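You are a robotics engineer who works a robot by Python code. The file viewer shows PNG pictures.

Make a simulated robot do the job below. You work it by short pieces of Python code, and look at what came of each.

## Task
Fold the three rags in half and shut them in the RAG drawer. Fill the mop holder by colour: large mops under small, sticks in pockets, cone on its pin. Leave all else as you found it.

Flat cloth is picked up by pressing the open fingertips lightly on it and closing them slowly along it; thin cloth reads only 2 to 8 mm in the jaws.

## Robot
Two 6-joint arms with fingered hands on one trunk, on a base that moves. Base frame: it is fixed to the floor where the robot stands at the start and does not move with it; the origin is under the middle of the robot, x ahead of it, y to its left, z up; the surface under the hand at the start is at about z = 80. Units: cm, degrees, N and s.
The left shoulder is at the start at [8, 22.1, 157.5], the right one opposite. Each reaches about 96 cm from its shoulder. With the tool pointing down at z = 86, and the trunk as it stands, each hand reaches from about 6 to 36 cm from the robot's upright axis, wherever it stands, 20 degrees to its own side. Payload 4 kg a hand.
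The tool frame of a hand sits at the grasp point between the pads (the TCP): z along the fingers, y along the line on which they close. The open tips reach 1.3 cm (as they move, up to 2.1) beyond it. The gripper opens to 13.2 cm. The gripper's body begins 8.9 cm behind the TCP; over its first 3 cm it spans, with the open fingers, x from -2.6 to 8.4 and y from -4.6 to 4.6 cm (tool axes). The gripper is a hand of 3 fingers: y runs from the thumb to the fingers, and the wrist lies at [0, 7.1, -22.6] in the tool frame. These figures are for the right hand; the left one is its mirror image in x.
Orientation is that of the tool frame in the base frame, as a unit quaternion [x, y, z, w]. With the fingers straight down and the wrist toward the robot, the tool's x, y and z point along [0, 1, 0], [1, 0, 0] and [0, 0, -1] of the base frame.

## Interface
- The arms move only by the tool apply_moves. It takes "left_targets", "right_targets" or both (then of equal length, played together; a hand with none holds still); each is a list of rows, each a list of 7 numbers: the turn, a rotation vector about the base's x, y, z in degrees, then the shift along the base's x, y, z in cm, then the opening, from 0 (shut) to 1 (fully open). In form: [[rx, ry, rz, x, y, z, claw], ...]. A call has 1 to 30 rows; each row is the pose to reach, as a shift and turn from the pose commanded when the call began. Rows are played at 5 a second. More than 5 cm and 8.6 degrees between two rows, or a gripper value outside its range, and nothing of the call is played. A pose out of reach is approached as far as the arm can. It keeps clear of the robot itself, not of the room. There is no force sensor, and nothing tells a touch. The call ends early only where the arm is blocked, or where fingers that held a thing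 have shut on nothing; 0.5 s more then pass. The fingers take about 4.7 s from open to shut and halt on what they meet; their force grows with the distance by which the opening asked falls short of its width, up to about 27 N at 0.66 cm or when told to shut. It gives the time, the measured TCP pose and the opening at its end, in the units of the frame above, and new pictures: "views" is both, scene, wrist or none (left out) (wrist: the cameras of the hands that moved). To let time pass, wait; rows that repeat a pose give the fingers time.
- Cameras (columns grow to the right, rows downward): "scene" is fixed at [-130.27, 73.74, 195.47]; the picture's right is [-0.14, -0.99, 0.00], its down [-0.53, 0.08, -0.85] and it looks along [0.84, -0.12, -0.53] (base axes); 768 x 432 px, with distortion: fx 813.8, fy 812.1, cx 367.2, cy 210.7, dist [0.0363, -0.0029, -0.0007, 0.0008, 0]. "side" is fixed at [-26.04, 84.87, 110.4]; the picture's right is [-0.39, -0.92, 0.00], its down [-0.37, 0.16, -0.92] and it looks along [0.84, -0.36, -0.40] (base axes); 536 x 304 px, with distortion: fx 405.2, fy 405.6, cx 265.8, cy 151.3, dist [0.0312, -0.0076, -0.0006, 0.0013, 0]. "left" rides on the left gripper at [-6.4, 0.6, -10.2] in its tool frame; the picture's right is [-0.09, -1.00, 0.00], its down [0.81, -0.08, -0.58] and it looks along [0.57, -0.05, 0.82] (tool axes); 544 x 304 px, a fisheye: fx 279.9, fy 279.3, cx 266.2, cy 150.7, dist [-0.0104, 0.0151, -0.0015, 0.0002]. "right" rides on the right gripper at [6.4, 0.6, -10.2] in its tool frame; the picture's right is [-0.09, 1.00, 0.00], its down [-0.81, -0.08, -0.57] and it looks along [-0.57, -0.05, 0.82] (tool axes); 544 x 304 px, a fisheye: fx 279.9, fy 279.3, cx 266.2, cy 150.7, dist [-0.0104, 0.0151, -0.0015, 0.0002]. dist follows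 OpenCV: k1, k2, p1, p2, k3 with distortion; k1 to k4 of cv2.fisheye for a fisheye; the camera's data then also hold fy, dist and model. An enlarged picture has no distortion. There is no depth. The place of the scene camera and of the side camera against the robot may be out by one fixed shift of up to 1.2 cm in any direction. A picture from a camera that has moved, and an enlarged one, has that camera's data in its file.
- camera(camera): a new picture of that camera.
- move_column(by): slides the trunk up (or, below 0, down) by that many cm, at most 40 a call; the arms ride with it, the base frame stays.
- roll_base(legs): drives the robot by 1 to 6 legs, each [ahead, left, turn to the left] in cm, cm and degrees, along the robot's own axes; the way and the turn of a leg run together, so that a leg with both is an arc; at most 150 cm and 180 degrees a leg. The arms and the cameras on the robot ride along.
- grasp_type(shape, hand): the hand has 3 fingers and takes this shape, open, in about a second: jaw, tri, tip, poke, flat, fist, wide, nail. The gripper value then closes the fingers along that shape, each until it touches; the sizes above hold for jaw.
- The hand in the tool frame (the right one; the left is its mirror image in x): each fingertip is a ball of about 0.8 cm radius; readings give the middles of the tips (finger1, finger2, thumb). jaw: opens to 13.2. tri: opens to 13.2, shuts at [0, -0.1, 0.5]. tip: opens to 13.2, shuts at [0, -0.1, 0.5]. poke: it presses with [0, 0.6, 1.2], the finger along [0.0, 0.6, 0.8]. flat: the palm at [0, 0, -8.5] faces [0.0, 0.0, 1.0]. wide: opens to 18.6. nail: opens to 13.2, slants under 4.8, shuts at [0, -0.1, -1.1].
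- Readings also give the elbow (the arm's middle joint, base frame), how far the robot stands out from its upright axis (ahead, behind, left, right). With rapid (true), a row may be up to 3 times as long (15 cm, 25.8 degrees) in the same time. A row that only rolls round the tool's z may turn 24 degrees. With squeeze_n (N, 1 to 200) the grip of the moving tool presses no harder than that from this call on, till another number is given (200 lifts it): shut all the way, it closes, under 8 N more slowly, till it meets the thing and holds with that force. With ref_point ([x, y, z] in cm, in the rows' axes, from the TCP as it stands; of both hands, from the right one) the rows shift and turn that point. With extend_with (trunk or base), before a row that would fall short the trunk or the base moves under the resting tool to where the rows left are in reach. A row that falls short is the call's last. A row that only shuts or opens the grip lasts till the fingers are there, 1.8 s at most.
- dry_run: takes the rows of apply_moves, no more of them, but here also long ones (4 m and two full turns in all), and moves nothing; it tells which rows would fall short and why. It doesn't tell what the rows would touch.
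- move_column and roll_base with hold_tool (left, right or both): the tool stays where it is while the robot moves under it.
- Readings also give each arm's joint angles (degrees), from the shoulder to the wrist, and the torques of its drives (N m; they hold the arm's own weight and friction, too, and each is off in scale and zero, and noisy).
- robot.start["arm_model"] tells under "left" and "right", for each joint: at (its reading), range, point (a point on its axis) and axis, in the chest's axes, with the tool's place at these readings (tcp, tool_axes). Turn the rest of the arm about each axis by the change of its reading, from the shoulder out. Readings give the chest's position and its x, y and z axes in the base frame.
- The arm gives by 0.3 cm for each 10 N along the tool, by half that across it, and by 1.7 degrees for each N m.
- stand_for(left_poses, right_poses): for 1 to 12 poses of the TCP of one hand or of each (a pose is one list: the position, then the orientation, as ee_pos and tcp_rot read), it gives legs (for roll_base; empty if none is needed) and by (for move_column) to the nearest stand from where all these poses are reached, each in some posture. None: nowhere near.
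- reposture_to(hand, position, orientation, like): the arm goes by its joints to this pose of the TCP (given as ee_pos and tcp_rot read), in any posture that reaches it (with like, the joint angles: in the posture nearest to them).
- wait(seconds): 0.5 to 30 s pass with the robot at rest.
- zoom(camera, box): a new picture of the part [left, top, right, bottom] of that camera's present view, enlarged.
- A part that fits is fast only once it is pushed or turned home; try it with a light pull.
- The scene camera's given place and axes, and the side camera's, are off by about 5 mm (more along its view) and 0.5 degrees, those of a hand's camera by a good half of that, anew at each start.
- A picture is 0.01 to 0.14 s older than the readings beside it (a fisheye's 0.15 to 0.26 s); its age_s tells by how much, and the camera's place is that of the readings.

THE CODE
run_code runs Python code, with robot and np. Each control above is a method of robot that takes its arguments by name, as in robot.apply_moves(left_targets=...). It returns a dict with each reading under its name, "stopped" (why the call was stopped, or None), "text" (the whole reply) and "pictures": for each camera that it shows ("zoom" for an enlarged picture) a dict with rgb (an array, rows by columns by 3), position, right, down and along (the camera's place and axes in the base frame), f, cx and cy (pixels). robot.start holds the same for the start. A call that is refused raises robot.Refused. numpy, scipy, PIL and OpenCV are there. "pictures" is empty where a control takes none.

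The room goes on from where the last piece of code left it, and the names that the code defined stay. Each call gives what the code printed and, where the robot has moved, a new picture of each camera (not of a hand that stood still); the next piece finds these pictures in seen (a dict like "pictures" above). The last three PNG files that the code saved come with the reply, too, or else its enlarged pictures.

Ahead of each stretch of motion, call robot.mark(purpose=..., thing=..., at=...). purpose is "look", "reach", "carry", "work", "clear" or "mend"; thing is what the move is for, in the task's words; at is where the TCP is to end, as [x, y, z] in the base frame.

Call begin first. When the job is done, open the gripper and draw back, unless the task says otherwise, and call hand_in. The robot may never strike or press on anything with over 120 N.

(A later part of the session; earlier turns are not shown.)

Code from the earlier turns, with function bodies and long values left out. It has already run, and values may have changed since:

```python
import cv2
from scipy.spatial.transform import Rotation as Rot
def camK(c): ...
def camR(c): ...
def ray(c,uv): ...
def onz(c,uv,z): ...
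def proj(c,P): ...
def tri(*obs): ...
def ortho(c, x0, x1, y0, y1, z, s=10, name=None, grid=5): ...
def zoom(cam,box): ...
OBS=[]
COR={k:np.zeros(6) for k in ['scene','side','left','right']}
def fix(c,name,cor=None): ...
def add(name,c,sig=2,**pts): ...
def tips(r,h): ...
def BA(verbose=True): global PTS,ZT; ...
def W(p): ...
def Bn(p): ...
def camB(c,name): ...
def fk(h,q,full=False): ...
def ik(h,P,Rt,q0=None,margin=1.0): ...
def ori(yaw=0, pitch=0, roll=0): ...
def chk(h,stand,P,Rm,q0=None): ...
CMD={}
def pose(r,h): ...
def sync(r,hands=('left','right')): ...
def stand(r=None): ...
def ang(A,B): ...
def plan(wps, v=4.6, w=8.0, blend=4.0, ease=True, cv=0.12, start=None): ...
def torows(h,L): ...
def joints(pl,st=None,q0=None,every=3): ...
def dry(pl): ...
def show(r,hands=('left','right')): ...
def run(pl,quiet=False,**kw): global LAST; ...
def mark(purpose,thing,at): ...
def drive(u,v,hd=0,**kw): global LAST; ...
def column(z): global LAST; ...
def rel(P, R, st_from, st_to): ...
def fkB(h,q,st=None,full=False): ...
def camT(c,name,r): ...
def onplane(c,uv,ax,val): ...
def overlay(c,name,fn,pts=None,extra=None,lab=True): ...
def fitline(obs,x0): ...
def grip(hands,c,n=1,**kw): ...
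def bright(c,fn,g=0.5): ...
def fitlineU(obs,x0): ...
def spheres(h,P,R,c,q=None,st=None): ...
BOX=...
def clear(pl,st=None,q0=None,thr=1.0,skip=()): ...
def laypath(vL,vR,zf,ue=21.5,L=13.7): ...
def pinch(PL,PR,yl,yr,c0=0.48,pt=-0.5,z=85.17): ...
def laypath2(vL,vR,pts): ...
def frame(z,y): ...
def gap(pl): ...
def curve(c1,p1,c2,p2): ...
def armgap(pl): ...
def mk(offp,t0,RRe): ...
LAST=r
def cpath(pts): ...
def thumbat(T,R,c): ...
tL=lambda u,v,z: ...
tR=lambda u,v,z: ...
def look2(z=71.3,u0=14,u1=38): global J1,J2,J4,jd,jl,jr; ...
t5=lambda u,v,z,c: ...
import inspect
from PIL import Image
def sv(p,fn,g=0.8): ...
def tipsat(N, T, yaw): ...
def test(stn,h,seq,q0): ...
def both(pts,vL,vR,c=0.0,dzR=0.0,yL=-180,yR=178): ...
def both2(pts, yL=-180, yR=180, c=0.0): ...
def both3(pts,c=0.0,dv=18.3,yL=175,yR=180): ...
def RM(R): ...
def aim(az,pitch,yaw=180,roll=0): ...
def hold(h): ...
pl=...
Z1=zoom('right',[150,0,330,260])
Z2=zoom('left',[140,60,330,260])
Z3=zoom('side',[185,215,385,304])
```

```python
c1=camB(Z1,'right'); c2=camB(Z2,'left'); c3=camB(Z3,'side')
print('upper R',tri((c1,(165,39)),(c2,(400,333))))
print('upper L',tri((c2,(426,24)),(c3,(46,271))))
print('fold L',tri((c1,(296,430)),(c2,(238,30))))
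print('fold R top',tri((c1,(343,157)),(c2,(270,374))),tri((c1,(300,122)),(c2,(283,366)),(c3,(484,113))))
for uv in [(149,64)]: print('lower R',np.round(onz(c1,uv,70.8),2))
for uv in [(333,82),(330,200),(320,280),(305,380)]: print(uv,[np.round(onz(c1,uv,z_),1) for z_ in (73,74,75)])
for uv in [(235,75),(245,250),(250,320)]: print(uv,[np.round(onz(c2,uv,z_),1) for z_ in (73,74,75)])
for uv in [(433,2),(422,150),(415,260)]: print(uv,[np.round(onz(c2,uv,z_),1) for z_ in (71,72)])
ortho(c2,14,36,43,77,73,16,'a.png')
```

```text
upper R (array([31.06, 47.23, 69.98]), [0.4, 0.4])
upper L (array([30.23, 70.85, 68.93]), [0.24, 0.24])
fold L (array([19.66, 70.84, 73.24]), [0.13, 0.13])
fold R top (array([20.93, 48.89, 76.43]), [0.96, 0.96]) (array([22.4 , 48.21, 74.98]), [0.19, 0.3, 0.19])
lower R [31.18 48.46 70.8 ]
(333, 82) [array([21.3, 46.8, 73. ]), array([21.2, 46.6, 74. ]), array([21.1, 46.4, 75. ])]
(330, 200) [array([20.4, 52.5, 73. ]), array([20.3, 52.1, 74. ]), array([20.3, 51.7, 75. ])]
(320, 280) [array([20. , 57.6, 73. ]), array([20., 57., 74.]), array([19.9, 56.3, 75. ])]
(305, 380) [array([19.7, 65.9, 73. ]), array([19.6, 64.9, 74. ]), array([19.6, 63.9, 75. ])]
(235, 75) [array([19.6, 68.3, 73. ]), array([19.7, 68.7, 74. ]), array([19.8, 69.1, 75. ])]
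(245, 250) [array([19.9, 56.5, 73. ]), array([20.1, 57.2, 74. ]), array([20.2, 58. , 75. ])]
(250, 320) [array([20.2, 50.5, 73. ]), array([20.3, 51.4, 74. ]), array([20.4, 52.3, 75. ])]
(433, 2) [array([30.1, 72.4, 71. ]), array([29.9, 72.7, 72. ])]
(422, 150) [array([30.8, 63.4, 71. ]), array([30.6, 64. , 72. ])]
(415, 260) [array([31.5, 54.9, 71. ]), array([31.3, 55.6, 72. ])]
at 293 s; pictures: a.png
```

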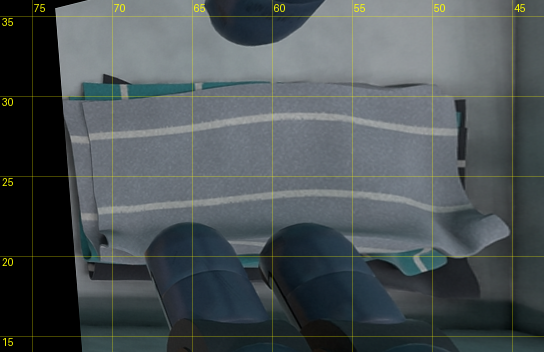

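```python
def front(R,c=0.0):
    s=[(sp[1][0]+sp[2],sp[0]) for sp in spheres('right',np.zeros(3),R,c)]
    return max(s)
R1=aim(38,42); R2=aim(30,55); R3=aim(24,64)
for R_ in (R1,R2,R3): print(front(R_))
f1,f2,f3=[front(R_)[0] for R_ in (R1,R2,R3)]
plA=plan({'right':[(np.array([9.5,46.5,87.0]),aim(30,24),0.0,3.4),(np.array([8.3,46.5,78.0]),aim(38,38),0.0,3.0),(np.array([13.0-f1,47.3,74.3]),R1,0.0,1.6),(np.array([26-f2,47.8,73.8]),R2,0.0,2.2),(np.array([38.7-f3,48.2,73.4]),R3,0.0,2.0)]},blend=3.0)
clear(plA,thr=2.0); joints(plA); dry(plA)
for p in plA['right']: print(np.round(p[0],1),round(front(p[1])[0]+p[0][0],2))
```

```text
(np.float64(1.5672386536164753), 'tip')
(np.float64(1.5556577686140356), 'tip')
(np.float64(1.5088840587563297), 'tip')
right near: {('tip', 'dfront'): (-0.8, 9), ('k1', 'dfront'): (-1.0, 11), ('k2', 'dfront'): (-1.4, 10), ('tip', 'dfloor'): (1.1, 22), ('root', 'dfront'): (-1.2, 13), ('body', 'dfront'): (-3.4, 14), ('cam', 'dfront'): (1.6, 12), ('k1', 'dR'): (1.4, 11), ('k1', 'dfloor'): (0.3, 22), ('k2', 'dR'): (-0.2, 12), ('body', 'dR'): (-2.9, 14), ('cam', 'dR'): (0.8, 22), ('root', 'dR'): (-1.0, 14), ('box', 'dfront'): (-1.9, 15), ('flange', 'dfront'): (-3.7, 17), ('k2', 'dfloor'): (0.4, 22), ('flange', 'dR'): (-4.2, 20), ('wrist', 'dfront'): (-3.5, 22), ('wrist', 'dR'): (-3.7, 22), ('wrist', 'dfloor'): (0.7, 22), ('tip', 'cab'): (1.1, 22), ('root', 'dfloor'): (2.0, 22), ('k2', 'top'): (1.7, 22)}
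right 23 rows maxerr 2.18 maxstep 21 min [ -81.  -14.   12. -153.  -71. -134.] max [-49.  28. 110. -36. -39. -17.] end [ -49.   28.   12. -153.  -65.  -17.]
right hand would fall short: row 21, 22, 23 (row 21: the arm is stretched; short by 2.0 cm and 2.0 degrees; the last pose is in reach with the trunk moved by -10.0 cm; with extend_with the robot looks for a place from which the rows are in reach)
right fingertips at the last pose, as now bent (base frame): [[29.6, 52.3, 71.7], [28.1, 54.3, 71.6], [30.0, 54.1, 74.9]]
[17.2 47.7 88.2] 21.11
[13.9 47.2 87.7] 17.26
[10.9 46.7 87. ] 13.66
[ 9.3 46.5 85. ] 11.6
[ 8.9 46.5 82.2] 10.82
[ 8.6 46.5 79.4] 10.36
[ 9.  46.7 77.5] 10.66
[ 9.9 46.9 76.1] 11.47
[11.1 47.1 75.1] 12.66
[12.7 47.3 74.4] 14.22
[14.6 47.4 74.2] 16.21
[16.8 47.5 74.1] 18.38
[19.  47.6 74. ] 20.54
[21.1 47.7 73.9] 22.71
[23.3 47.8 73.8] 24.85
[25.4 47.8 73.8] 26.91
[27.4 47.9 73.7] 28.91
[29.3 48.  73.6] 30.88
[31.3 48.  73.6] 32.85
[33.3 48.1 73.5] 34.81
[35.3 48.1 73.5] 36.78
[36.6 48.2 73.4] 38.11
[37.2 48.2 73.4] 38.7
at 293 s; pictures: scene, side
```

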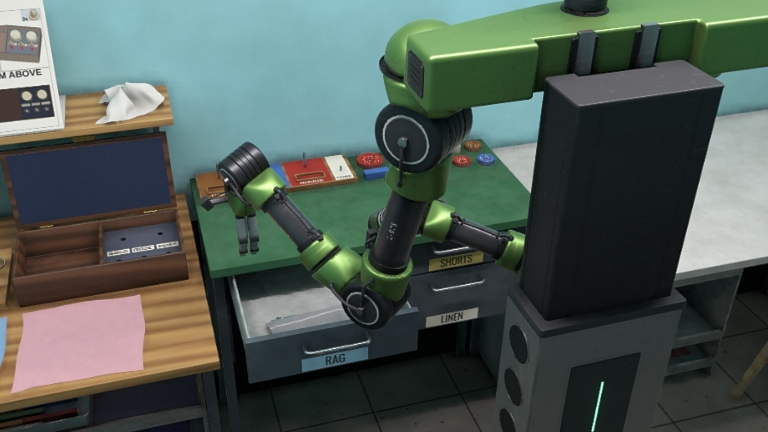

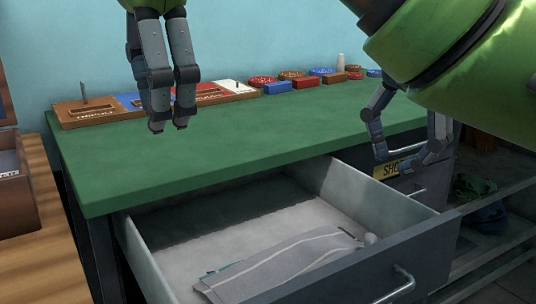

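```python
print(robot.start['arm_model']['right']['point'], robot.start['arm_model']['right']['axis'], robot.start['arm_model']['right']['at'])
def mopR(theta,tilt):
    # closing line turned by theta from u (thumb far-right), tilted about the closing line so the hand leans to the camera side
    R=ori(180-theta,0)
    return R@Rot.from_euler('y',-tilt,degrees=True).as_matrix()
R_=mopR(60,8); print(np.round(R_,2))
for sp in spheres('right',np.zeros(3),R_,0.6): print(sp[0],np.round(sp[1],1),round(sp[1][0]+sp[2],1))
qR=np.array(LAST['right_joint angles'])
for stn in ([8,55,127,0],[8,54,127,6],[8,54,122,6],[10,52,127,8]):
    print(stn)
    for P,th in (((75.05,75.6,87),60),((75.05,75.6,95),60),((75,63.8,87),60),((74.9,52,87),60),((74.5,33.5,85.4),60),((74.7,13.7,85.4),60),((74.9,2.1,85.4),60),((66.1,1.7,85.4),60),((68.8,75.6,87),0),((67,16,86),0)):
        q,e=chk('right',stn,np.array(P,float),mopR(th,7 if th else 0),np.array([-30,50,0,50,-20,-60,-100.]))
        print('  ',P,np.round(q).astype(int),round(e,2))
```

```text
[[7.69, -22.28, 10.36], [7.71, -22.26, 0.0], [10.57, -20.37, -10.71], [20.25, -13.94, -34.55], [28.82, -8.25, -39.87], [48.0, 4.48, -43.2], [43.52, 4.5, -48.58]] [[0.0019, 0.0011, -1.0], [0.5531, -0.8331, 0.0001], [0.0, 0.0, 0.0], [0.5531, -0.8331, 0.0001], [0.8246, 0.5474, -0.1429], [0.4624, -0.7976, -0.3873], [-0.6394, 0.0026, -0.7688]] [-33.58, 17.64, 0.0, 64.02, 23.04, -114.58, 37.03]
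[[-0.86 -0.5   0.12]
 [-0.5   0.87  0.07]
 [-0.14  0.   -0.99]]
tip [-1.3  4.8 -0.3] -0.5
k1 [-1.6  4.6  2.2] -0.6
k2 [-2.2  4.8  5. ] -1.0
root [-1.7  3.1  8.1] -0.5
tip [-3.3  3.6 -0.7] -2.5
k1 [-3.7  3.4  1.9] -2.7
k2 [-4.3  3.7  4.7] -3.0
root [-3.7  1.9  7.8] -2.5
tip [ 2.5 -4.2 -0.4] 3.3
k1 [ 2.3 -4.4  1.9] 3.2
k2 [ 2.4 -5.5  4.9] 3.8
root [ 0.8 -3.6  7.9] 2.0
body [-2.   0.3 11.4] 1.4
body [-0.7 -1.9 11.4] 2.7
cam [-7.3 -3.5  9.8] -5.2
box [ 2.4  1.4 12.5] 4.3
flange [-3.4  1.  17.1] 0.8
wrist [-6.3  4.6 22.4] -0.3
[8, 55, 127, 0]
   (75.05, 75.6, 87) [-42  70   0  12 -40 -85 -71] 1.0
   (75.05, 75.6, 95) [-42  72   0  22 -41 -95 -79] 0.0
   (75, 63.8, 87) [-34  47   0  58 -41 -99 -92] 0.0
   (74.9, 52, 87) [ -24   36    0   78  -40  -99 -105] 0.0
   (74.5, 33.5, 85.4) [  -6   27    0   90  -33  -92 -121] 0.0
   (74.7, 13.7, 85.4) [  15   30    0   85  -23  -82 -136] 0.0
   (74.9, 2.1, 85.4) [  26   37    0   73  -17  -73 -144] 0.0
   (66.1, 1.7, 85.4) [  31   26    0   93  -14  -80 -151] 0.0
   (68.8, 75.6, 87) [ -43   44    0   64  -27  -78 -138] 0.0
   (67, 16, 86) [  12   18    0  105   -4  -81 -171] 12.54
[8, 54, 127, 6]
   (75.05, 75.6, 87) [-37  65   0  23 -40 -92 -74] 0.0
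   (75.05, 75.6, 95) [ -37   64    0   38  -41 -102  -84] 0.0
   (75, 63.8, 87) [ -29   43    0   65  -42 -102  -94] 0.0
   (74.9, 52, 87) [ -19   33    0   83  -40 -102 -106] 0.0
   (74.5, 33.5, 85.4) [   0   24    0   95  -33  -94 -121] 0.0
   (74.7, 13.7, 85.4) [  22   27    0   90  -23  -83 -138] 0.0
   (74.9, 2.1, 85.4) [  33   34    0   79  -16  -76 -146] 0.0
   (66.1, 1.7, 85.4) [  38   23    0   97  -13  -81 -152] 0.0
   (68.8, 75.6, 87) [ -39   41    0   69  -27  -81 -138] 0.0
   (67, 16, 86) [  18   15    0  109   -4  -83 -171] 12.8
[8, 54, 122, 6]
   (75.05, 75.6, 87) [-37  63   0  35 -41 -99 -81] 0.0
   (75.05, 75.6, 95) [ -37   66    0   42  -42 -107  -88] 0.0
   (75, 63.8, 87) [ -29   45    0   69  -43 -107  -98] 0.0
   (74.9, 52, 87) [ -19   36    0   87  -41 -107 -110] 0.0
   (74.5, 33.5, 85.4) [   0   28    0   99  -34 -100 -125] 0.0
   (74.7, 13.7, 85.4) [  22   30    0   94  -22  -90 -140] 0.0
   (74.9, 2.1, 85.4) [  33   37    0   83  -16  -82 -148] 0.0
   (66.1, 1.7, 85.4) [  38   26    0  101  -13  -88 -154] 0.0
   (68.8, 75.6, 87) [ -39   44    0   73  -27  -86 -141] 0.0
   (67, 16, 86) [  21   20    0  113    2  -93 -171] 12.86
[10, 52, 127, 8]
   (75.05, 75.6, 87) [-38  60   0  32 -40 -97 -75] 0.0
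   (75.05, 75.6, 95) [ -38   61    0   44  -42 -106  -84] 0.0
   (75, 63.8, 87) [ -30   41    0   69  -42 -105  -93] 0.0
   (74.9, 52, 87) [ -20   30    0   87  -41 -105 -105] 0.0
   (74.5, 33.5, 85.4) [   0   21    0  100  -35  -97 -121] 0.0
   (74.7, 13.7, 85.4) [  23   23    0   97  -23  -86 -138] 0.0
   (74.9, 2.1, 85.4) [  35   29    0   87  -16  -79 -147] 0.0
   (66.1, 1.7, 85.4) [  40   18    0  104  -13  -84 -153] 0.0
   (68.8, 75.6, 87) [ -39   40    0   71  -28  -83 -136] 0.0
   (67, 16, 86) [  19   10    0  115   -4  -84 -171] 12.31
at 293 s; pictures: none, as the robot has not moved
```

```python
R1=aim(38,36)
pl=plan({'right':[(np.array([9.0,46.8,87.3]),R1,0.0,3.0)],'left':[(np.array([14.0,75.0,114.0]),aim(25,4),0.25,4.0)]})
clear(pl,thr=2.0); joints(pl); print(armgap(pl)); dry(pl)
st2=np.array([-19.25,29.14,126,0.4])
for P,R_ in (((11.5,47.3,74),R1),((24,47.8,73),aim(32,45)),((38.4,48.2,72.4),aim(26,52))):
    print(chk('right',st2,np.array(P),R_,np.array([-80,-10,0,90,-70,-50,-90.])))
```

```text
right near: {}
left near: {}
right 7 rows maxerr 0.00 maxstep 7 min [ -79.  -15.  102.  -64.  -71. -134.] max [ -63.    6.  111.  -35.  -46. -113.] end [ -79.  -15.  111.  -64.  -46. -113.]
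left 7 rows maxerr 2.93 maxstep 6 min [  41.    7.  124.   19. -114.  151.] max [ 49.  12. 146.  25. -95. 171.] end [  49.   12.  146.   19. -114.  171.]
[6.1, 5.3, 5.5, 6.1, 6.2, 6.7, 7.2]
left hand would fall short: row 6, 7 (row 6: joint 3, 5 at its end (1 is at the shoulder); short by 2.5 cm and 3.0 degrees; the last pose is in reach with the trunk moved by 10.0 cm; with extend_with the robot looks for a place from which the rows are in reach)
left fingertips at the last pose, as now bent (base frame): [[-0.7, 75.9, 113.3], [0.6, 73.9, 113.3], [4.1, 77.8, 113.7]]
right fingertips at the last pose, as now bent (base frame): [[1.7, 46.0, 85.9], [-0.2, 47.6, 85.9], [2.6, 48.8, 88.1]]
(array([ -74.71,  -13.36,    0.  ,  108.71,  -61.7 ,  -41.64, -115.3 ]), 2.3746540569279833e-09)
(array([-59.32,  -5.68,   0.  ,  94.63, -81.03, -27.96, -97.44]), 4.0132899808646876e-10)
(array([ -46.3 ,    9.32,    0.  ,   71.88, -116.42,  -23.23,  -62.32]), 3.800648227972774e-09)
at 293 s; pictures: scene, side
```

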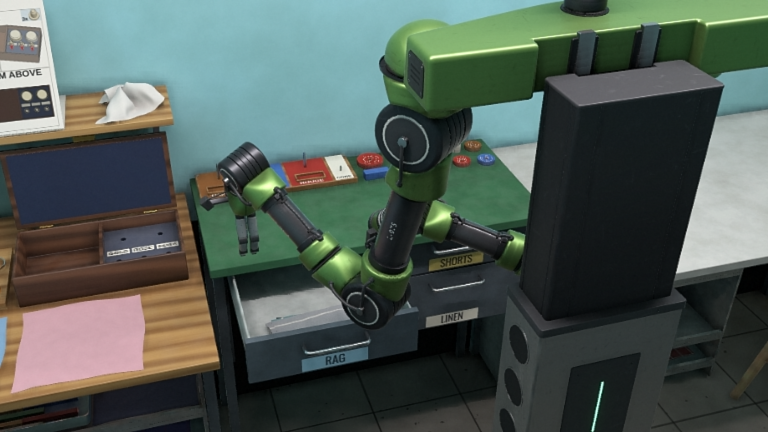

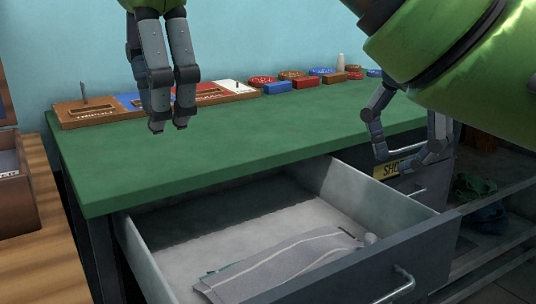

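```python
pl=plan({'right':[(np.array([9.0,46.8,87.3]),R1,0.0,3.0)],'left':[(np.array([14.5,78.0,109.0]),aim(20,4),0.25,4.0)]})
clear(pl,thr=2.0); joints(pl); print(armgap(pl)); dry(pl)
print(fkB('left',np.array([50,5,0,142,20,-108,160.]),st2,True))
```

```text
right near: {}
left near: {}
right 6 rows maxerr 0.00 maxstep 8 min [ -79.  -15.  103.  -64.  -71. -134.] max [ -63.    5.  111.  -36.  -46. -113.] end [ -79.  -15.  111.  -64.  -46. -113.]
left 6 rows maxerr 0.00 maxstep 5 min [  42.    6.  124.   24. -111.  151.] max [ 53.  10. 142.  26. -95. 164.] end [  53.   10.  142.   24. -111.  164.]
[6.0, 5.4, 6.0, 6.1, 6.4, 6.8]
every row is in reach
left fingertips at the last pose, as now bent (base frame): [[-0.7, 79.2, 108.3], [0.4, 77.1, 108.3], [4.3, 80.6, 108.7]]
right fingertips at the last pose, as now bent (base frame): [[1.7, 46.0, 85.9], [-0.2, 47.6, 85.9], [2.6, 48.8, 88.1]]
(array([14.1 , 76.93, 93.41]), array([[ 0.31, -0.95,  0.02],
       [-0.95, -0.31,  0.05],
       [-0.04, -0.03, -1.  ]]), array([[-11.41,  51.29, 136.41],
       [-11.39,  51.3 , 126.05],
       [-10.75,  52.07, 114.85],
       [ -6.83,  56.77,  89.04],
       [ -1.02,  63.81,  96.17],
       [  7.02,  73.55, 115.71],
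       [ 11.38,  75.23, 110.5 ]]))
at 293 s; pictures: scene, side
```

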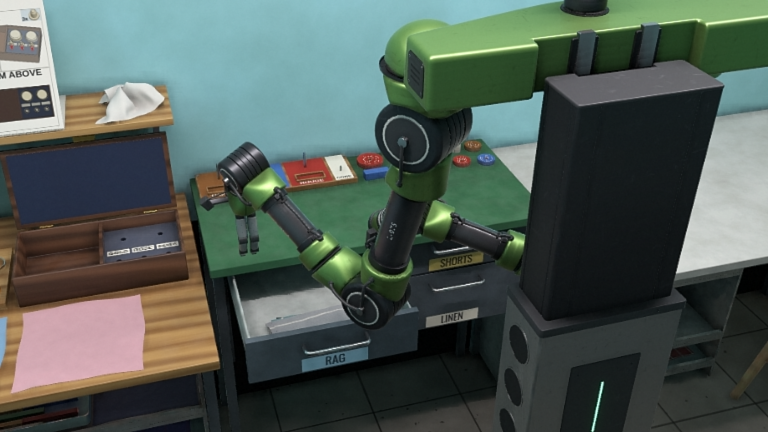

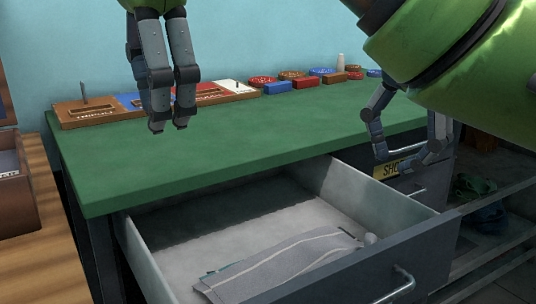

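```python
mark('reach','RAG drawer',[11.5,47.3,74])
r=run(pl)
r=column(126)
print({h:np.round(CMD[h][0],2) for h in CMD})
R2=aim(32,45); R3=aim(26,52)
f1,f2,f3=[front(R_)[0] for R_ in (R1,R2,R3)]; print(f1,f2,f3)
plA=plan({'right':[(np.array([13.6-f1,47.2,73.9]),R1,0.0,1.4),(np.array([26-f2,47.7,73.0]),R2,0.0,2.2),(np.array([38.9-f3,48.2,72.4]),R3,0.0,2.0)]},blend=1.5)
B0=dict(BOX)
for k in ('dfront','dR','dL','dfloor'): BOX.pop(k)
clear(plA,thr=2.0); joints(plA); dry(plA)
for p in plA['right']: print(np.round(p[0],1),round(front(p[1])[0]+p[0][0],2))
```

```text
right P [ 8.94 46.87 87.33] dP [-0.06  0.07  0.03] dang 0.3 w 0.0 q [-79.5, -14.7, 0.0, 110.6, -63.6, -45.6, -113.1] tq [-0.52, 4.98, -0.01, 8.06, -0.54, 0.4, 0.0]
left P [ 14.47  77.97 109.  ] dP [-0.03 -0.03 -0.  ] dang 0.2 w 3.13 q [53.6, 9.9, 0.0, 142.0, 24.5, -111.4, 163.7] tq [0.64, 10.94, 0.44, 2.79, 0.06, 0.45, 0.0]
t 295.1 stand [-19.25  29.14 139.     0.4 ] stopped None
left P [14.5  77.99 96.08] dP [0. 0. 0.] dang 0.0 w 3.13 q [53.5, 10.0, 0.0, 142.0, 24.5, -111.4, 163.7] tq [0.2, 10.53, 0.27, 3.12, 0.02, 0.64, 0.02]
right P [ 8.97 46.77 74.36] dP [0. 0. 0.] dang 0.0 w 0.0 q [-79.3, -14.8, 0.0, 110.7, -63.5, -45.5, -113.2] tq [-0.67, 5.91, 0.01, 7.66, -0.66, 0.23, 0.03]
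t 297.3 stand [-19.25  29.14 126.04   0.4 ] stopped None
{'left': array([14.5 , 77.99, 96.08]), 'right': array([ 8.97, 46.77, 74.36])}
1.7274925484128967 1.6095417554121427 1.608988974635117
right near: {('tip', 'cab'): (0.9, 15), ('k2', 'top'): (1.9, 15), ('k1', 'cab'): (1.5, 15), ('root', 'top'): (1.8, 15)}
right 16 rows maxerr 0.00 maxstep 6 min [ -78.  -15.   73. -115.  -44. -115.] max [-47.   8. 110. -62. -24. -64.] end [ -47.    8.   73. -115.  -24.  -64.]
every row is in reach
right fingertips at the last pose, as now bent (base frame): [[30.0, 52.6, 71.8], [28.6, 54.5, 71.7], [29.6, 53.8, 72.5]]
[ 9.7 46.9 74.2] 11.45
[11.1 47.1 74. ] 12.82
[12.8 47.2 73.8] 14.46
[14.9 47.3 73.7] 16.52
[17.  47.4 73.5] 18.64
[19.2 47.5 73.4] 20.8
[21.3 47.6 73.2] 22.96
[23.5 47.7 73.1] 25.11
[25.5 47.7 72.9] 27.16
[27.5 47.8 72.9] 29.12
[29.5 47.9 72.8] 31.09
[31.4 48.  72.7] 33.05
[33.4 48.  72.6] 35.01
[35.4 48.1 72.5] 36.98
[36.7 48.2 72.4] 38.31
[37.3 48.2 72.4] 38.9
at 298 s; pictures: scene, right, left, side
```

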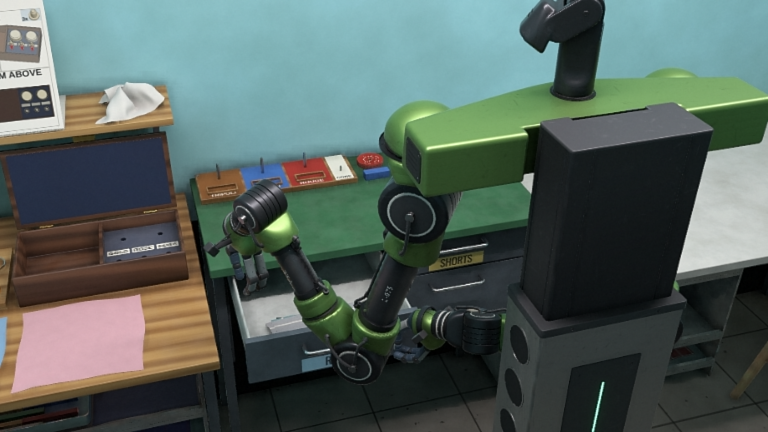

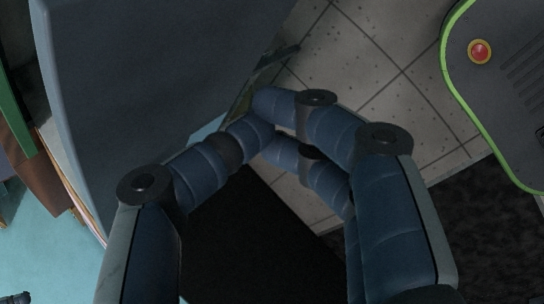

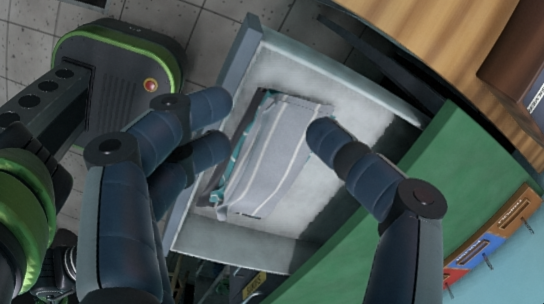

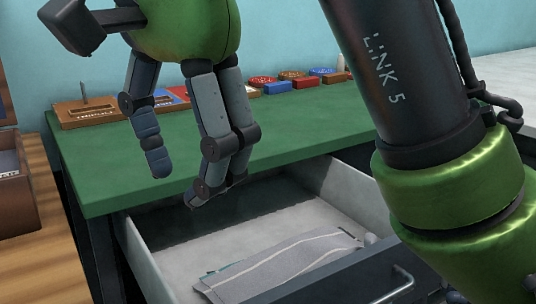

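```python
mark('work','RAG drawer',[38.4,48.2,72.4])
r=run(plA)
Z3=zoom('side',[100,140,440,304]); sv(Z3,'c.png',0.5)
```

```text
right P [37.2  48.22 72.38] dP [-0.1   0.02 -0.02] dang 0.2 w 0.0 q [-47.8, 8.2, 0.0, 73.5, -115.1, -24.1, -63.7] tq [1.45, 14.25, -0.13, 7.79, -0.45, -0.7, -0.1]
t 301.8 stand [-19.25  29.14 126.03   0.4 ] stopped None
at 302 s; pictures: scene, right, side, c.png
```

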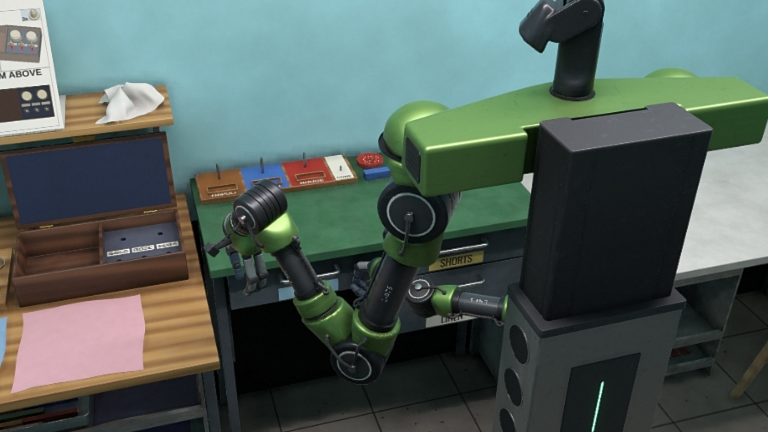

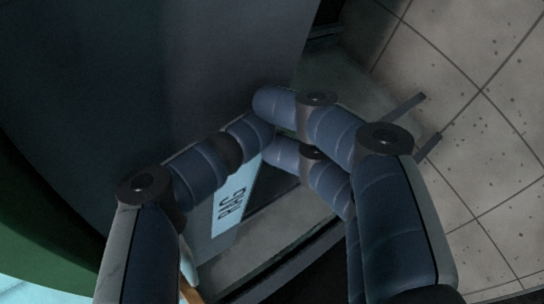

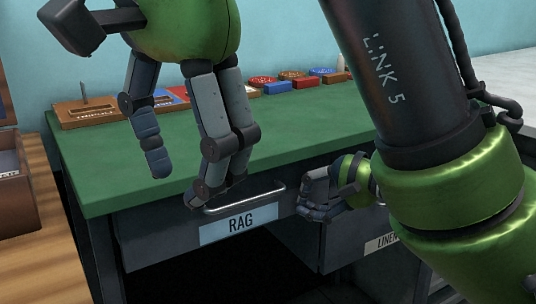

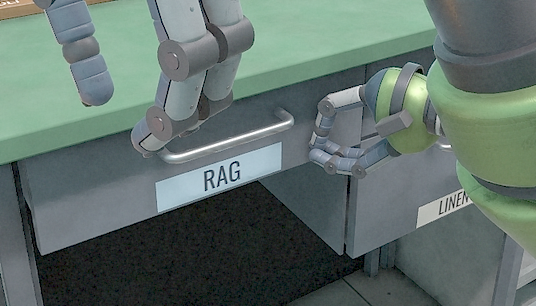

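```python
def cmp_side(box,fn,k=6):
    a=robot.start['pictures']['side']['rgb']; b=robot.camera(camera='side')['pictures']['side']['rgb']
    x0,y0,x1,y1=box
    im=np.vstack([a[y0:y1,x0:x1],b[y0:y1,x0:x1]]).astype(float)/255
    im=(np.clip(im**0.6,0,1)*255).astype('uint8')
    Image.fromarray(im).resize(((x1-x0)*k,2*(y1-y0)*k),Image.BICUBIC).save(fn)
    return a,b
def shift(a,b,box):
    x0,y0,x1,y1=box
    A=cv2.cvtColor(a,cv2.COLOR_RGB2GRAY).astype('float32'); B=cv2.cvtColor(b,cv2.COLOR_RGB2GRAY).astype('float32')
    T=A[y0:y1,x0:x1]; S=B[y0-12:y1+12,x0-12:x1+12]
    T=cv2.resize(T,None,fx=8,fy=8,interpolation=cv2.INTER_CUBIC); S=cv2.resize(S,None,fx=8,fy=8,interpolation=cv2.INTER_CUBIC)
    m=cv2.matchTemplate(S,T,cv2.TM_CCOEFF_NORMED); _,mx,_,loc=cv2.minMaxLoc(m)
    return (loc[0]/8-12,loc[1]/8-12,mx)
a,b=cmp_side((180,175,300,260),'a.png',5); print(shift(a,b,(220,208,262,238)))
sd_=camB(seen['side'],'side'); print(proj(sd_,np.array([39.9,60,73])),proj(sd_,np.array([38.9,60,73])))
```

```text
(3.0, 3.0, 0.9614387154579163)
[237.4  212.85] [240.28 215.58]
at 302 s; pictures: a.png
```

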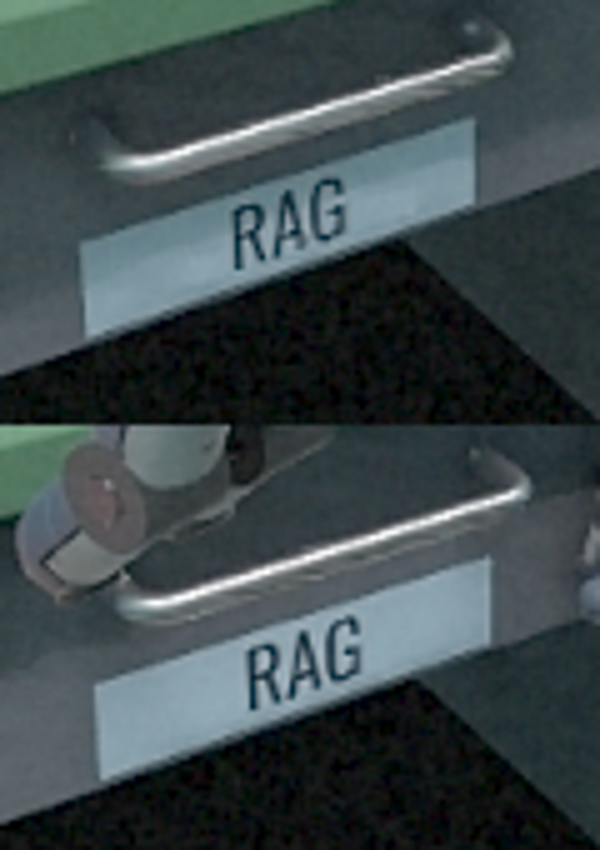

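```python
P=CMD['right'][0].copy(); P[0]+=1.25
pl=plan({'right':[(P,R3,0.0,0.45)]})
r=run(pl)
a,b=cmp_side((180,175,300,260),'a.png',5); print(shift(a,b,(220,208,262,238)))
```

```text
right P [38.31 48.21 72.39] dP [-0.23  0.01 -0.01] dang 0.2 w 0.0 q [-46.7, 9.4, 0.0, 71.9, -116.9, -23.2, -61.9] tq [2.63, 15.06, 0.03, 8.04, -0.48, -1.03, -0.28]
t 302.8 stand [-19.25  29.14 126.03   0.4 ] stopped None
(0.0, 0.0, 0.9971843957901001)
at 303 s; pictures: scene, right, side, a.png
```

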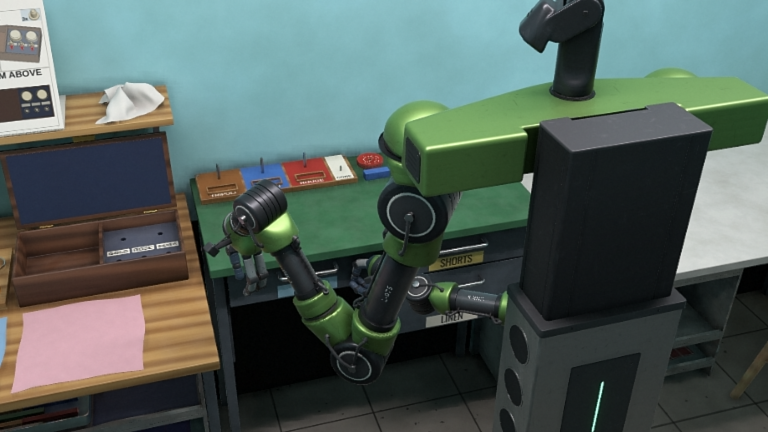

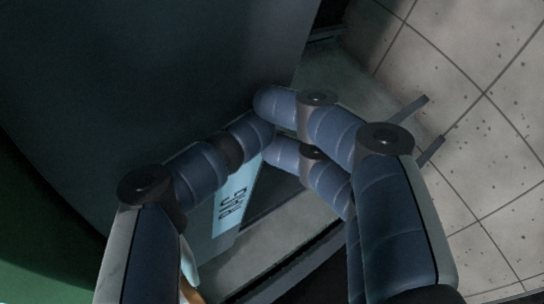

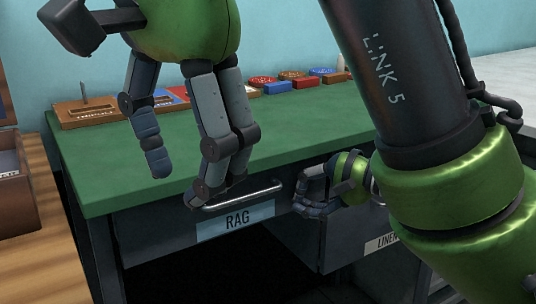

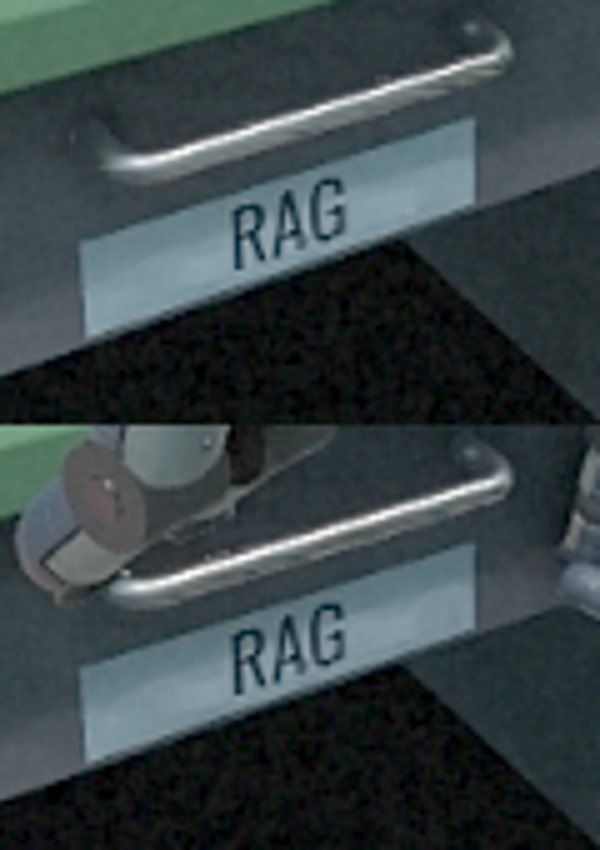

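```python
def rz(a): return Rot.from_euler('z',a,degrees=True).as_matrix()
Rm0=rz(-8)@mopR(60,7)
pl=plan({'right':[(np.array([30.5,45.0,77.0]),aim(24,45),0.0,3.0),(np.array([25.5,38.0,90.0]),aim(-10,20),0.3,4.2),(np.array([29.0,30.0,100.0]),Rm0,0.6,4.2)],
         'left':[(np.array([15.5,75.0,96.5]),aim(16,4),0.25,3.0),(np.array([18.5,67.0,98.0]),aim(2,4),0.25,3.0),(np.array([20.0,61.0,99.0]),aim(-8,4),0.25,3.0)]},blend=4.0)
st=stand(); clear(pl,thr=2.0); joints(pl); print(armgap(pl)); dry(pl)
qe=chk('left',st,np.array([20.0,61.0,99.0]),aim(-8,4),np.array(LAST['left_joint angles']))[0]
print(np.round(fkB('left',qe,np.array([9,53,126,8.]),True)[2],1),np.round(fkB('left',qe,np.array([9,53,126,8.]),True)[0],1))
```

```text
right near: {('tip', 'cab'): (1.0, 0), ('k1', 'cab'): (1.5, 0), ('k2', 'top'): (1.1, 0), ('root', 'top'): (1.4, 0)}
left near: {}
right 18 rows maxerr 10.19 maxstep 17 min [ -56.   -2.   77. -107. -114. -134.] max [-38.  22. 118. -52. -23. -72.] end [ -38.   22.  118.  -56. -114. -113.]
left 18 rows maxerr 2.86 maxstep 2 min [  26.    9.  142.   24. -114.  164.] max [  52.   10.  146.   27. -111.  166.] end [  26.    9.  146.   26. -114.  166.]
[18.9, 17.1, 15.6, 14.4, 12.8, 12.4, 12.8, 14.0, 13.6, 13.7, 13.6, 13.1, 13.0, 13.4, 14.2, 15.3, 16.2, 16.7]
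left hand would fall short: row 7, 8, 9, 10, 11, 12, 13, 14, 15, 16, 17, 18 (row 7: joint 3, 5 at its end (1 is at the shoulder); short by 0.9 cm and 1.0 degrees; the last pose is in reach with the trunk moved by 10.0 cm; with extend_with the robot looks for a place from which the rows are in reach)
right hand would fall short: row 14, 15, 16, 17, 18 (row 14: joint 5 at its end (1 is at the shoulder); short by 0.9 cm and 4.0 degrees; the last pose is in reach with the trunk moved by 20.0 cm; with extend_with the robot looks for a place from which the rows are in reach)
left fingertips at the l
[[ 13.8  76.  136.4]
 [ 13.9  76.  126. ]
 [ 15.4  77.  114.9]
 [ 22.   81.4  89.7]
 [ 28.7  85.9  98. ]
 [ 36.8  91.3 119.1]
 [ 41.7  91.1 114.1]] [45.6 90.8 97.2]
at 303 s; pictures: scene, side
```

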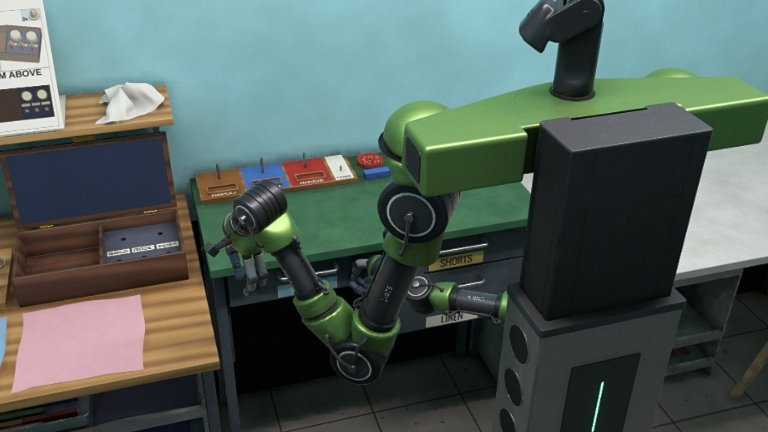

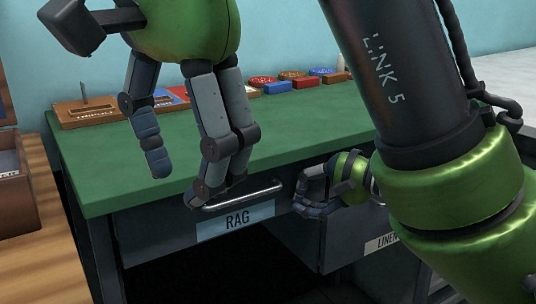

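```python
sd_=camB(seen['side'],'side'); sc_=camB(seen['scene'],'scene')
print('box corner',tri((sd_,(28,174)),(sc_,(186,254))))
Rm0=rz(-8)@mopR(55,14)
pl=plan({'right':[(np.array([30.0,45.0,77.0]),aim(24,45),0.0,3.0),(np.array([27.0,38.0,89.0]),aim(-10,24),0.3,4.2),(np.array([36.0,28.0,93.0]),Rm0,0.6,4.2)]},blend=4.0)
st=stand(); clear(pl,thr=2.0); joints(pl); dry(pl)
f_=fkB('left',np.array(LAST['left_joint angles']),np.array([9,53,126,8.]),True); print(np.round(f_[2],1),np.round(f_[0],1))
```

```text
box corner (array([37.64, 87.95, 88.87]), [0.02, 0.02])
right near: {('tip', 'cab'): (1.0, 0), ('k1', 'cab'): (1.5, 0), ('k2', 'top'): (1.2, 0), ('root', 'top'): (1.4, 0)}
right 17 rows maxerr 0.80 maxstep 17 min [ -56.   -2.   77. -107. -114. -131.] max [-32.  24. 115. -46. -23. -72.] end [ -32.   24.  110.  -46. -114. -108.]
every row is in reach
right fingertips at the last pose, as now bent (base frame): [[30.0, 33.1, 92.2], [31.9, 34.5, 92.8], [31.4, 33.1, 92.7]]
[[ 13.8  76.  136.4]
 [ 13.9  76.  126.1]
 [ 14.8  77.7 115. ]
 [ 18.8  85.   89.8]
 [ 22.8  92.5  97.7]
 [ 27.9 102.  118.2]
 [ 32.2 104.3 113.2]] [ 35.6 106.1  96.2]
at 303 s; pictures: scene, side
```

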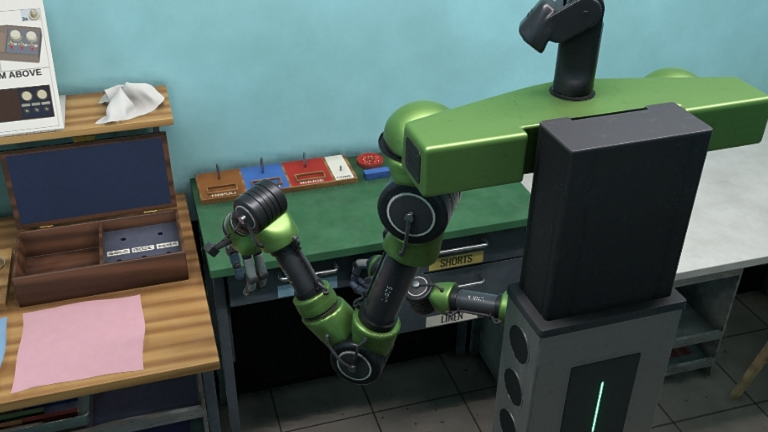

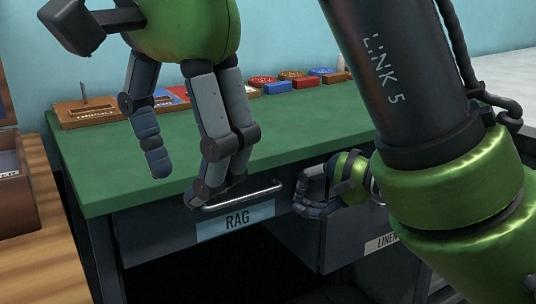

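```python
Rm0=rz(-8)@mopR(52,18)
pl=plan({'right':[(np.array([30.0,45.0,77.0]),aim(24,45),0.0,3.0),(np.array([27.0,38.0,89.0]),aim(-10,26),0.3,4.2),(np.array([35.0,28.0,93.0]),Rm0,0.6,4.2)]},blend=4.0)
mark('clear','RAG drawer',[35,28,93])
r=run(pl)
a,b=cmp_side((180,175,300,260),'a.png',5); print(shift(a,b,(220,208,262,238)))
mark('reach','large red mop',[74.55,33.5,85.4])
r=drive(8.5,53.0,8)
print(stand(),{h:np.round(CMD[h][0],2) for h in CMD})
```

```text
right P [34.96 28.03 93.01] dP [-0.04  0.03  0.01] dang 0.4 w 7.94 q [-33.1, 21.2, 0.0, 115.1, -45.6, -112.8, -107.6] tq [0.08, 15.85, -0.13, 6.1, -0.26, 0.33, 0.08]
t 306.7 stand [-19.25  29.14 126.03   0.4 ] stopped None
(0.0, 0.0, 0.9979686141014099)
left P [ 33.12 107.81  96.12] dP [0. 0. 0.] dang 0.0 w 3.13 q [53.8, 9.7, 0.0, 142.3, 24.6, -111.3, 163.6] tq [-0.09, 11.26, 0.67, 2.7, 0.12, 0.62, -0.01]
right P [60.22 61.07 93.08] dP [0. 0. 0.] dang 0.0 w 7.94 q [-33.0, 21.1, 0.0, 115.2, -45.6, -112.9, -107.6] tq [-0.63, 15.88, -0.06, 5.66, -0.22, 0.47, 0.08]
t 309.1 stand [  6.57  54.82 126.04   7.7 ] stopped None
[  6.57  54.82 126.04   7.7 ] {'left': array([ 33.12, 107.81,  96.12]), 'right': array([60.22, 61.07, 93.08])}
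at 309 s; pictures: scene, right, left, side, a.png
```

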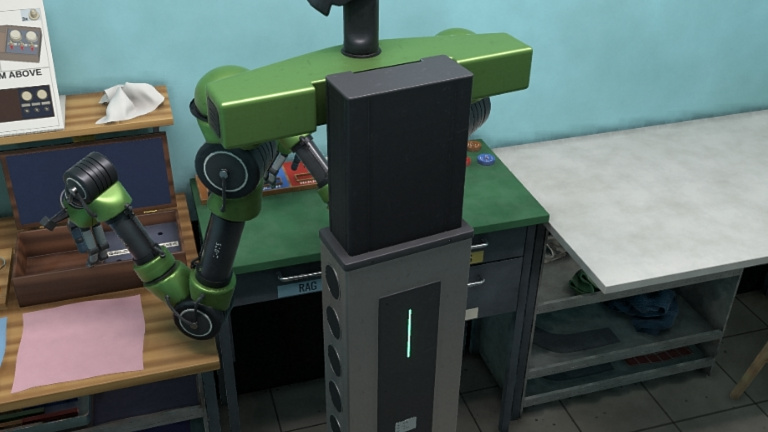

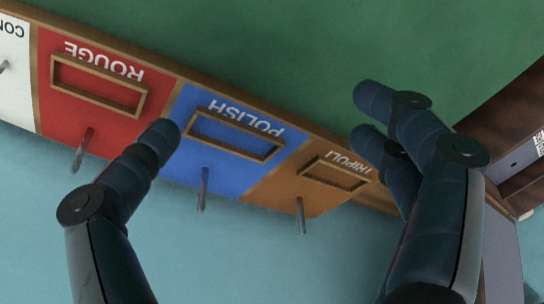

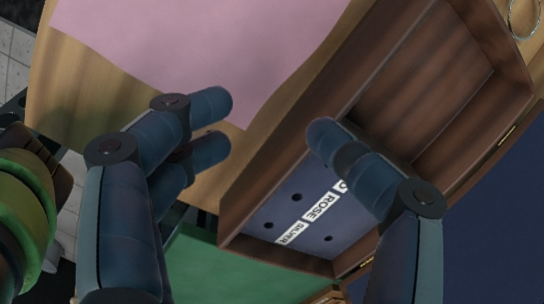

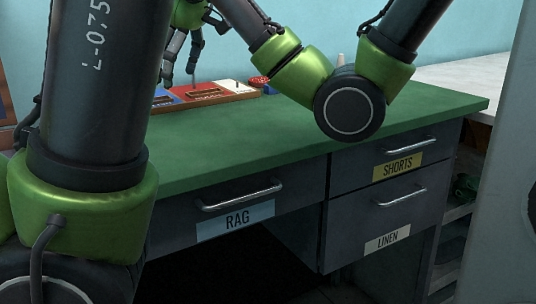

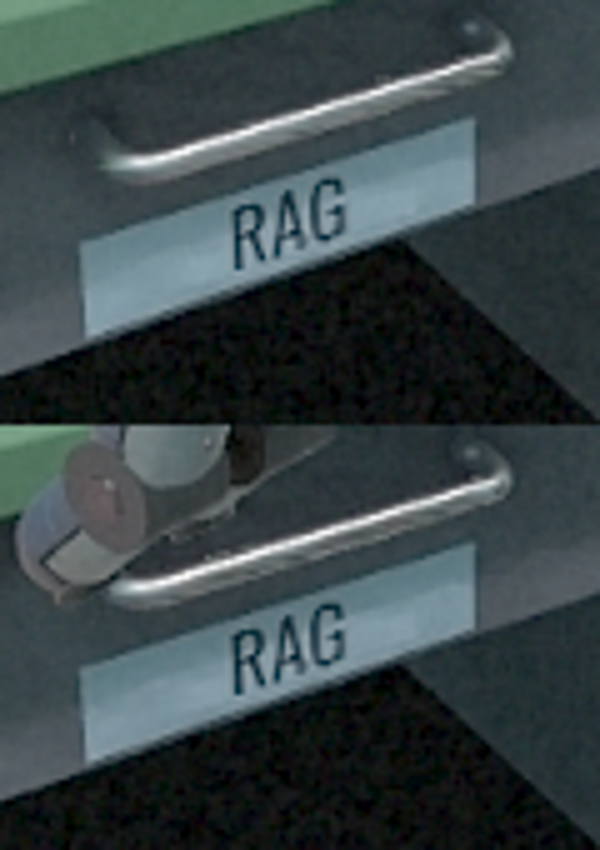

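```python
N1=zoom('right',[30,35,165,185]); N2=zoom('right',[160,85,300,225]); N3=zoom('right',[265,130,385,245])
sv(N1,'a.png',0.7); sv(N2,'b.png',0.7); sv(N3,'c.png',0.7)
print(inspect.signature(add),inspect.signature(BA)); print(COR); print({k:np.round(Bn(v),2).tolist() for k,v in PTS.items()})
print(len(OBS),OBS[0][:1] if isinstance(OBS[0],tuple) else OBS[0].keys())
```

```text
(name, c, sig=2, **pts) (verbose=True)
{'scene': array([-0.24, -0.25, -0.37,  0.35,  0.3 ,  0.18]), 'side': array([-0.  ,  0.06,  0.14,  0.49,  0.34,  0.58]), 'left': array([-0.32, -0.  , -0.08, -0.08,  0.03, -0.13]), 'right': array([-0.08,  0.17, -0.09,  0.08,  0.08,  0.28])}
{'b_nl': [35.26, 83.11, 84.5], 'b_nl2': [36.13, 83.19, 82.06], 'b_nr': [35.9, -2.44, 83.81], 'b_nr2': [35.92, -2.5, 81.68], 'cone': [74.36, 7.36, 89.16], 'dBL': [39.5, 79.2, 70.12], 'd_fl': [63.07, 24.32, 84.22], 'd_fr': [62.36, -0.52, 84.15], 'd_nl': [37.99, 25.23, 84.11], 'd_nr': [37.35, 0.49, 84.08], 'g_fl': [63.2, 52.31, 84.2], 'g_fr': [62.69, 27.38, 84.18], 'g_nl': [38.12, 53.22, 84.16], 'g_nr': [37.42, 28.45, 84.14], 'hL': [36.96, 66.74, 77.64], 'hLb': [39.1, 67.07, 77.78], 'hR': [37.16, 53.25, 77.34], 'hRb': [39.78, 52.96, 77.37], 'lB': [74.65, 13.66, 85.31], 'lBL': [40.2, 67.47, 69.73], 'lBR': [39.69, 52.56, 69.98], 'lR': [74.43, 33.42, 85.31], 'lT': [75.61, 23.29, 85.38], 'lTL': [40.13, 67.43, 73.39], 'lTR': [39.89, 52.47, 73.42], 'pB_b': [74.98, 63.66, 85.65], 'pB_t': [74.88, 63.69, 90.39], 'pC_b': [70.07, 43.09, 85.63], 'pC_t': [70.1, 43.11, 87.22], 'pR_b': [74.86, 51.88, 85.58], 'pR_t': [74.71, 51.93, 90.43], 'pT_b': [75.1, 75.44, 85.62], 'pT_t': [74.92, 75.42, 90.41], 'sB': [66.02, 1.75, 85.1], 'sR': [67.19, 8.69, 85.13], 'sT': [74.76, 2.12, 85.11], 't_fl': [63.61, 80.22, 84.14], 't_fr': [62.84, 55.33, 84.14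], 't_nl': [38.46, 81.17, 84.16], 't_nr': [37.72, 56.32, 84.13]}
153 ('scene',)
at 309 s; pictures: a.png, b.png, c.png
```

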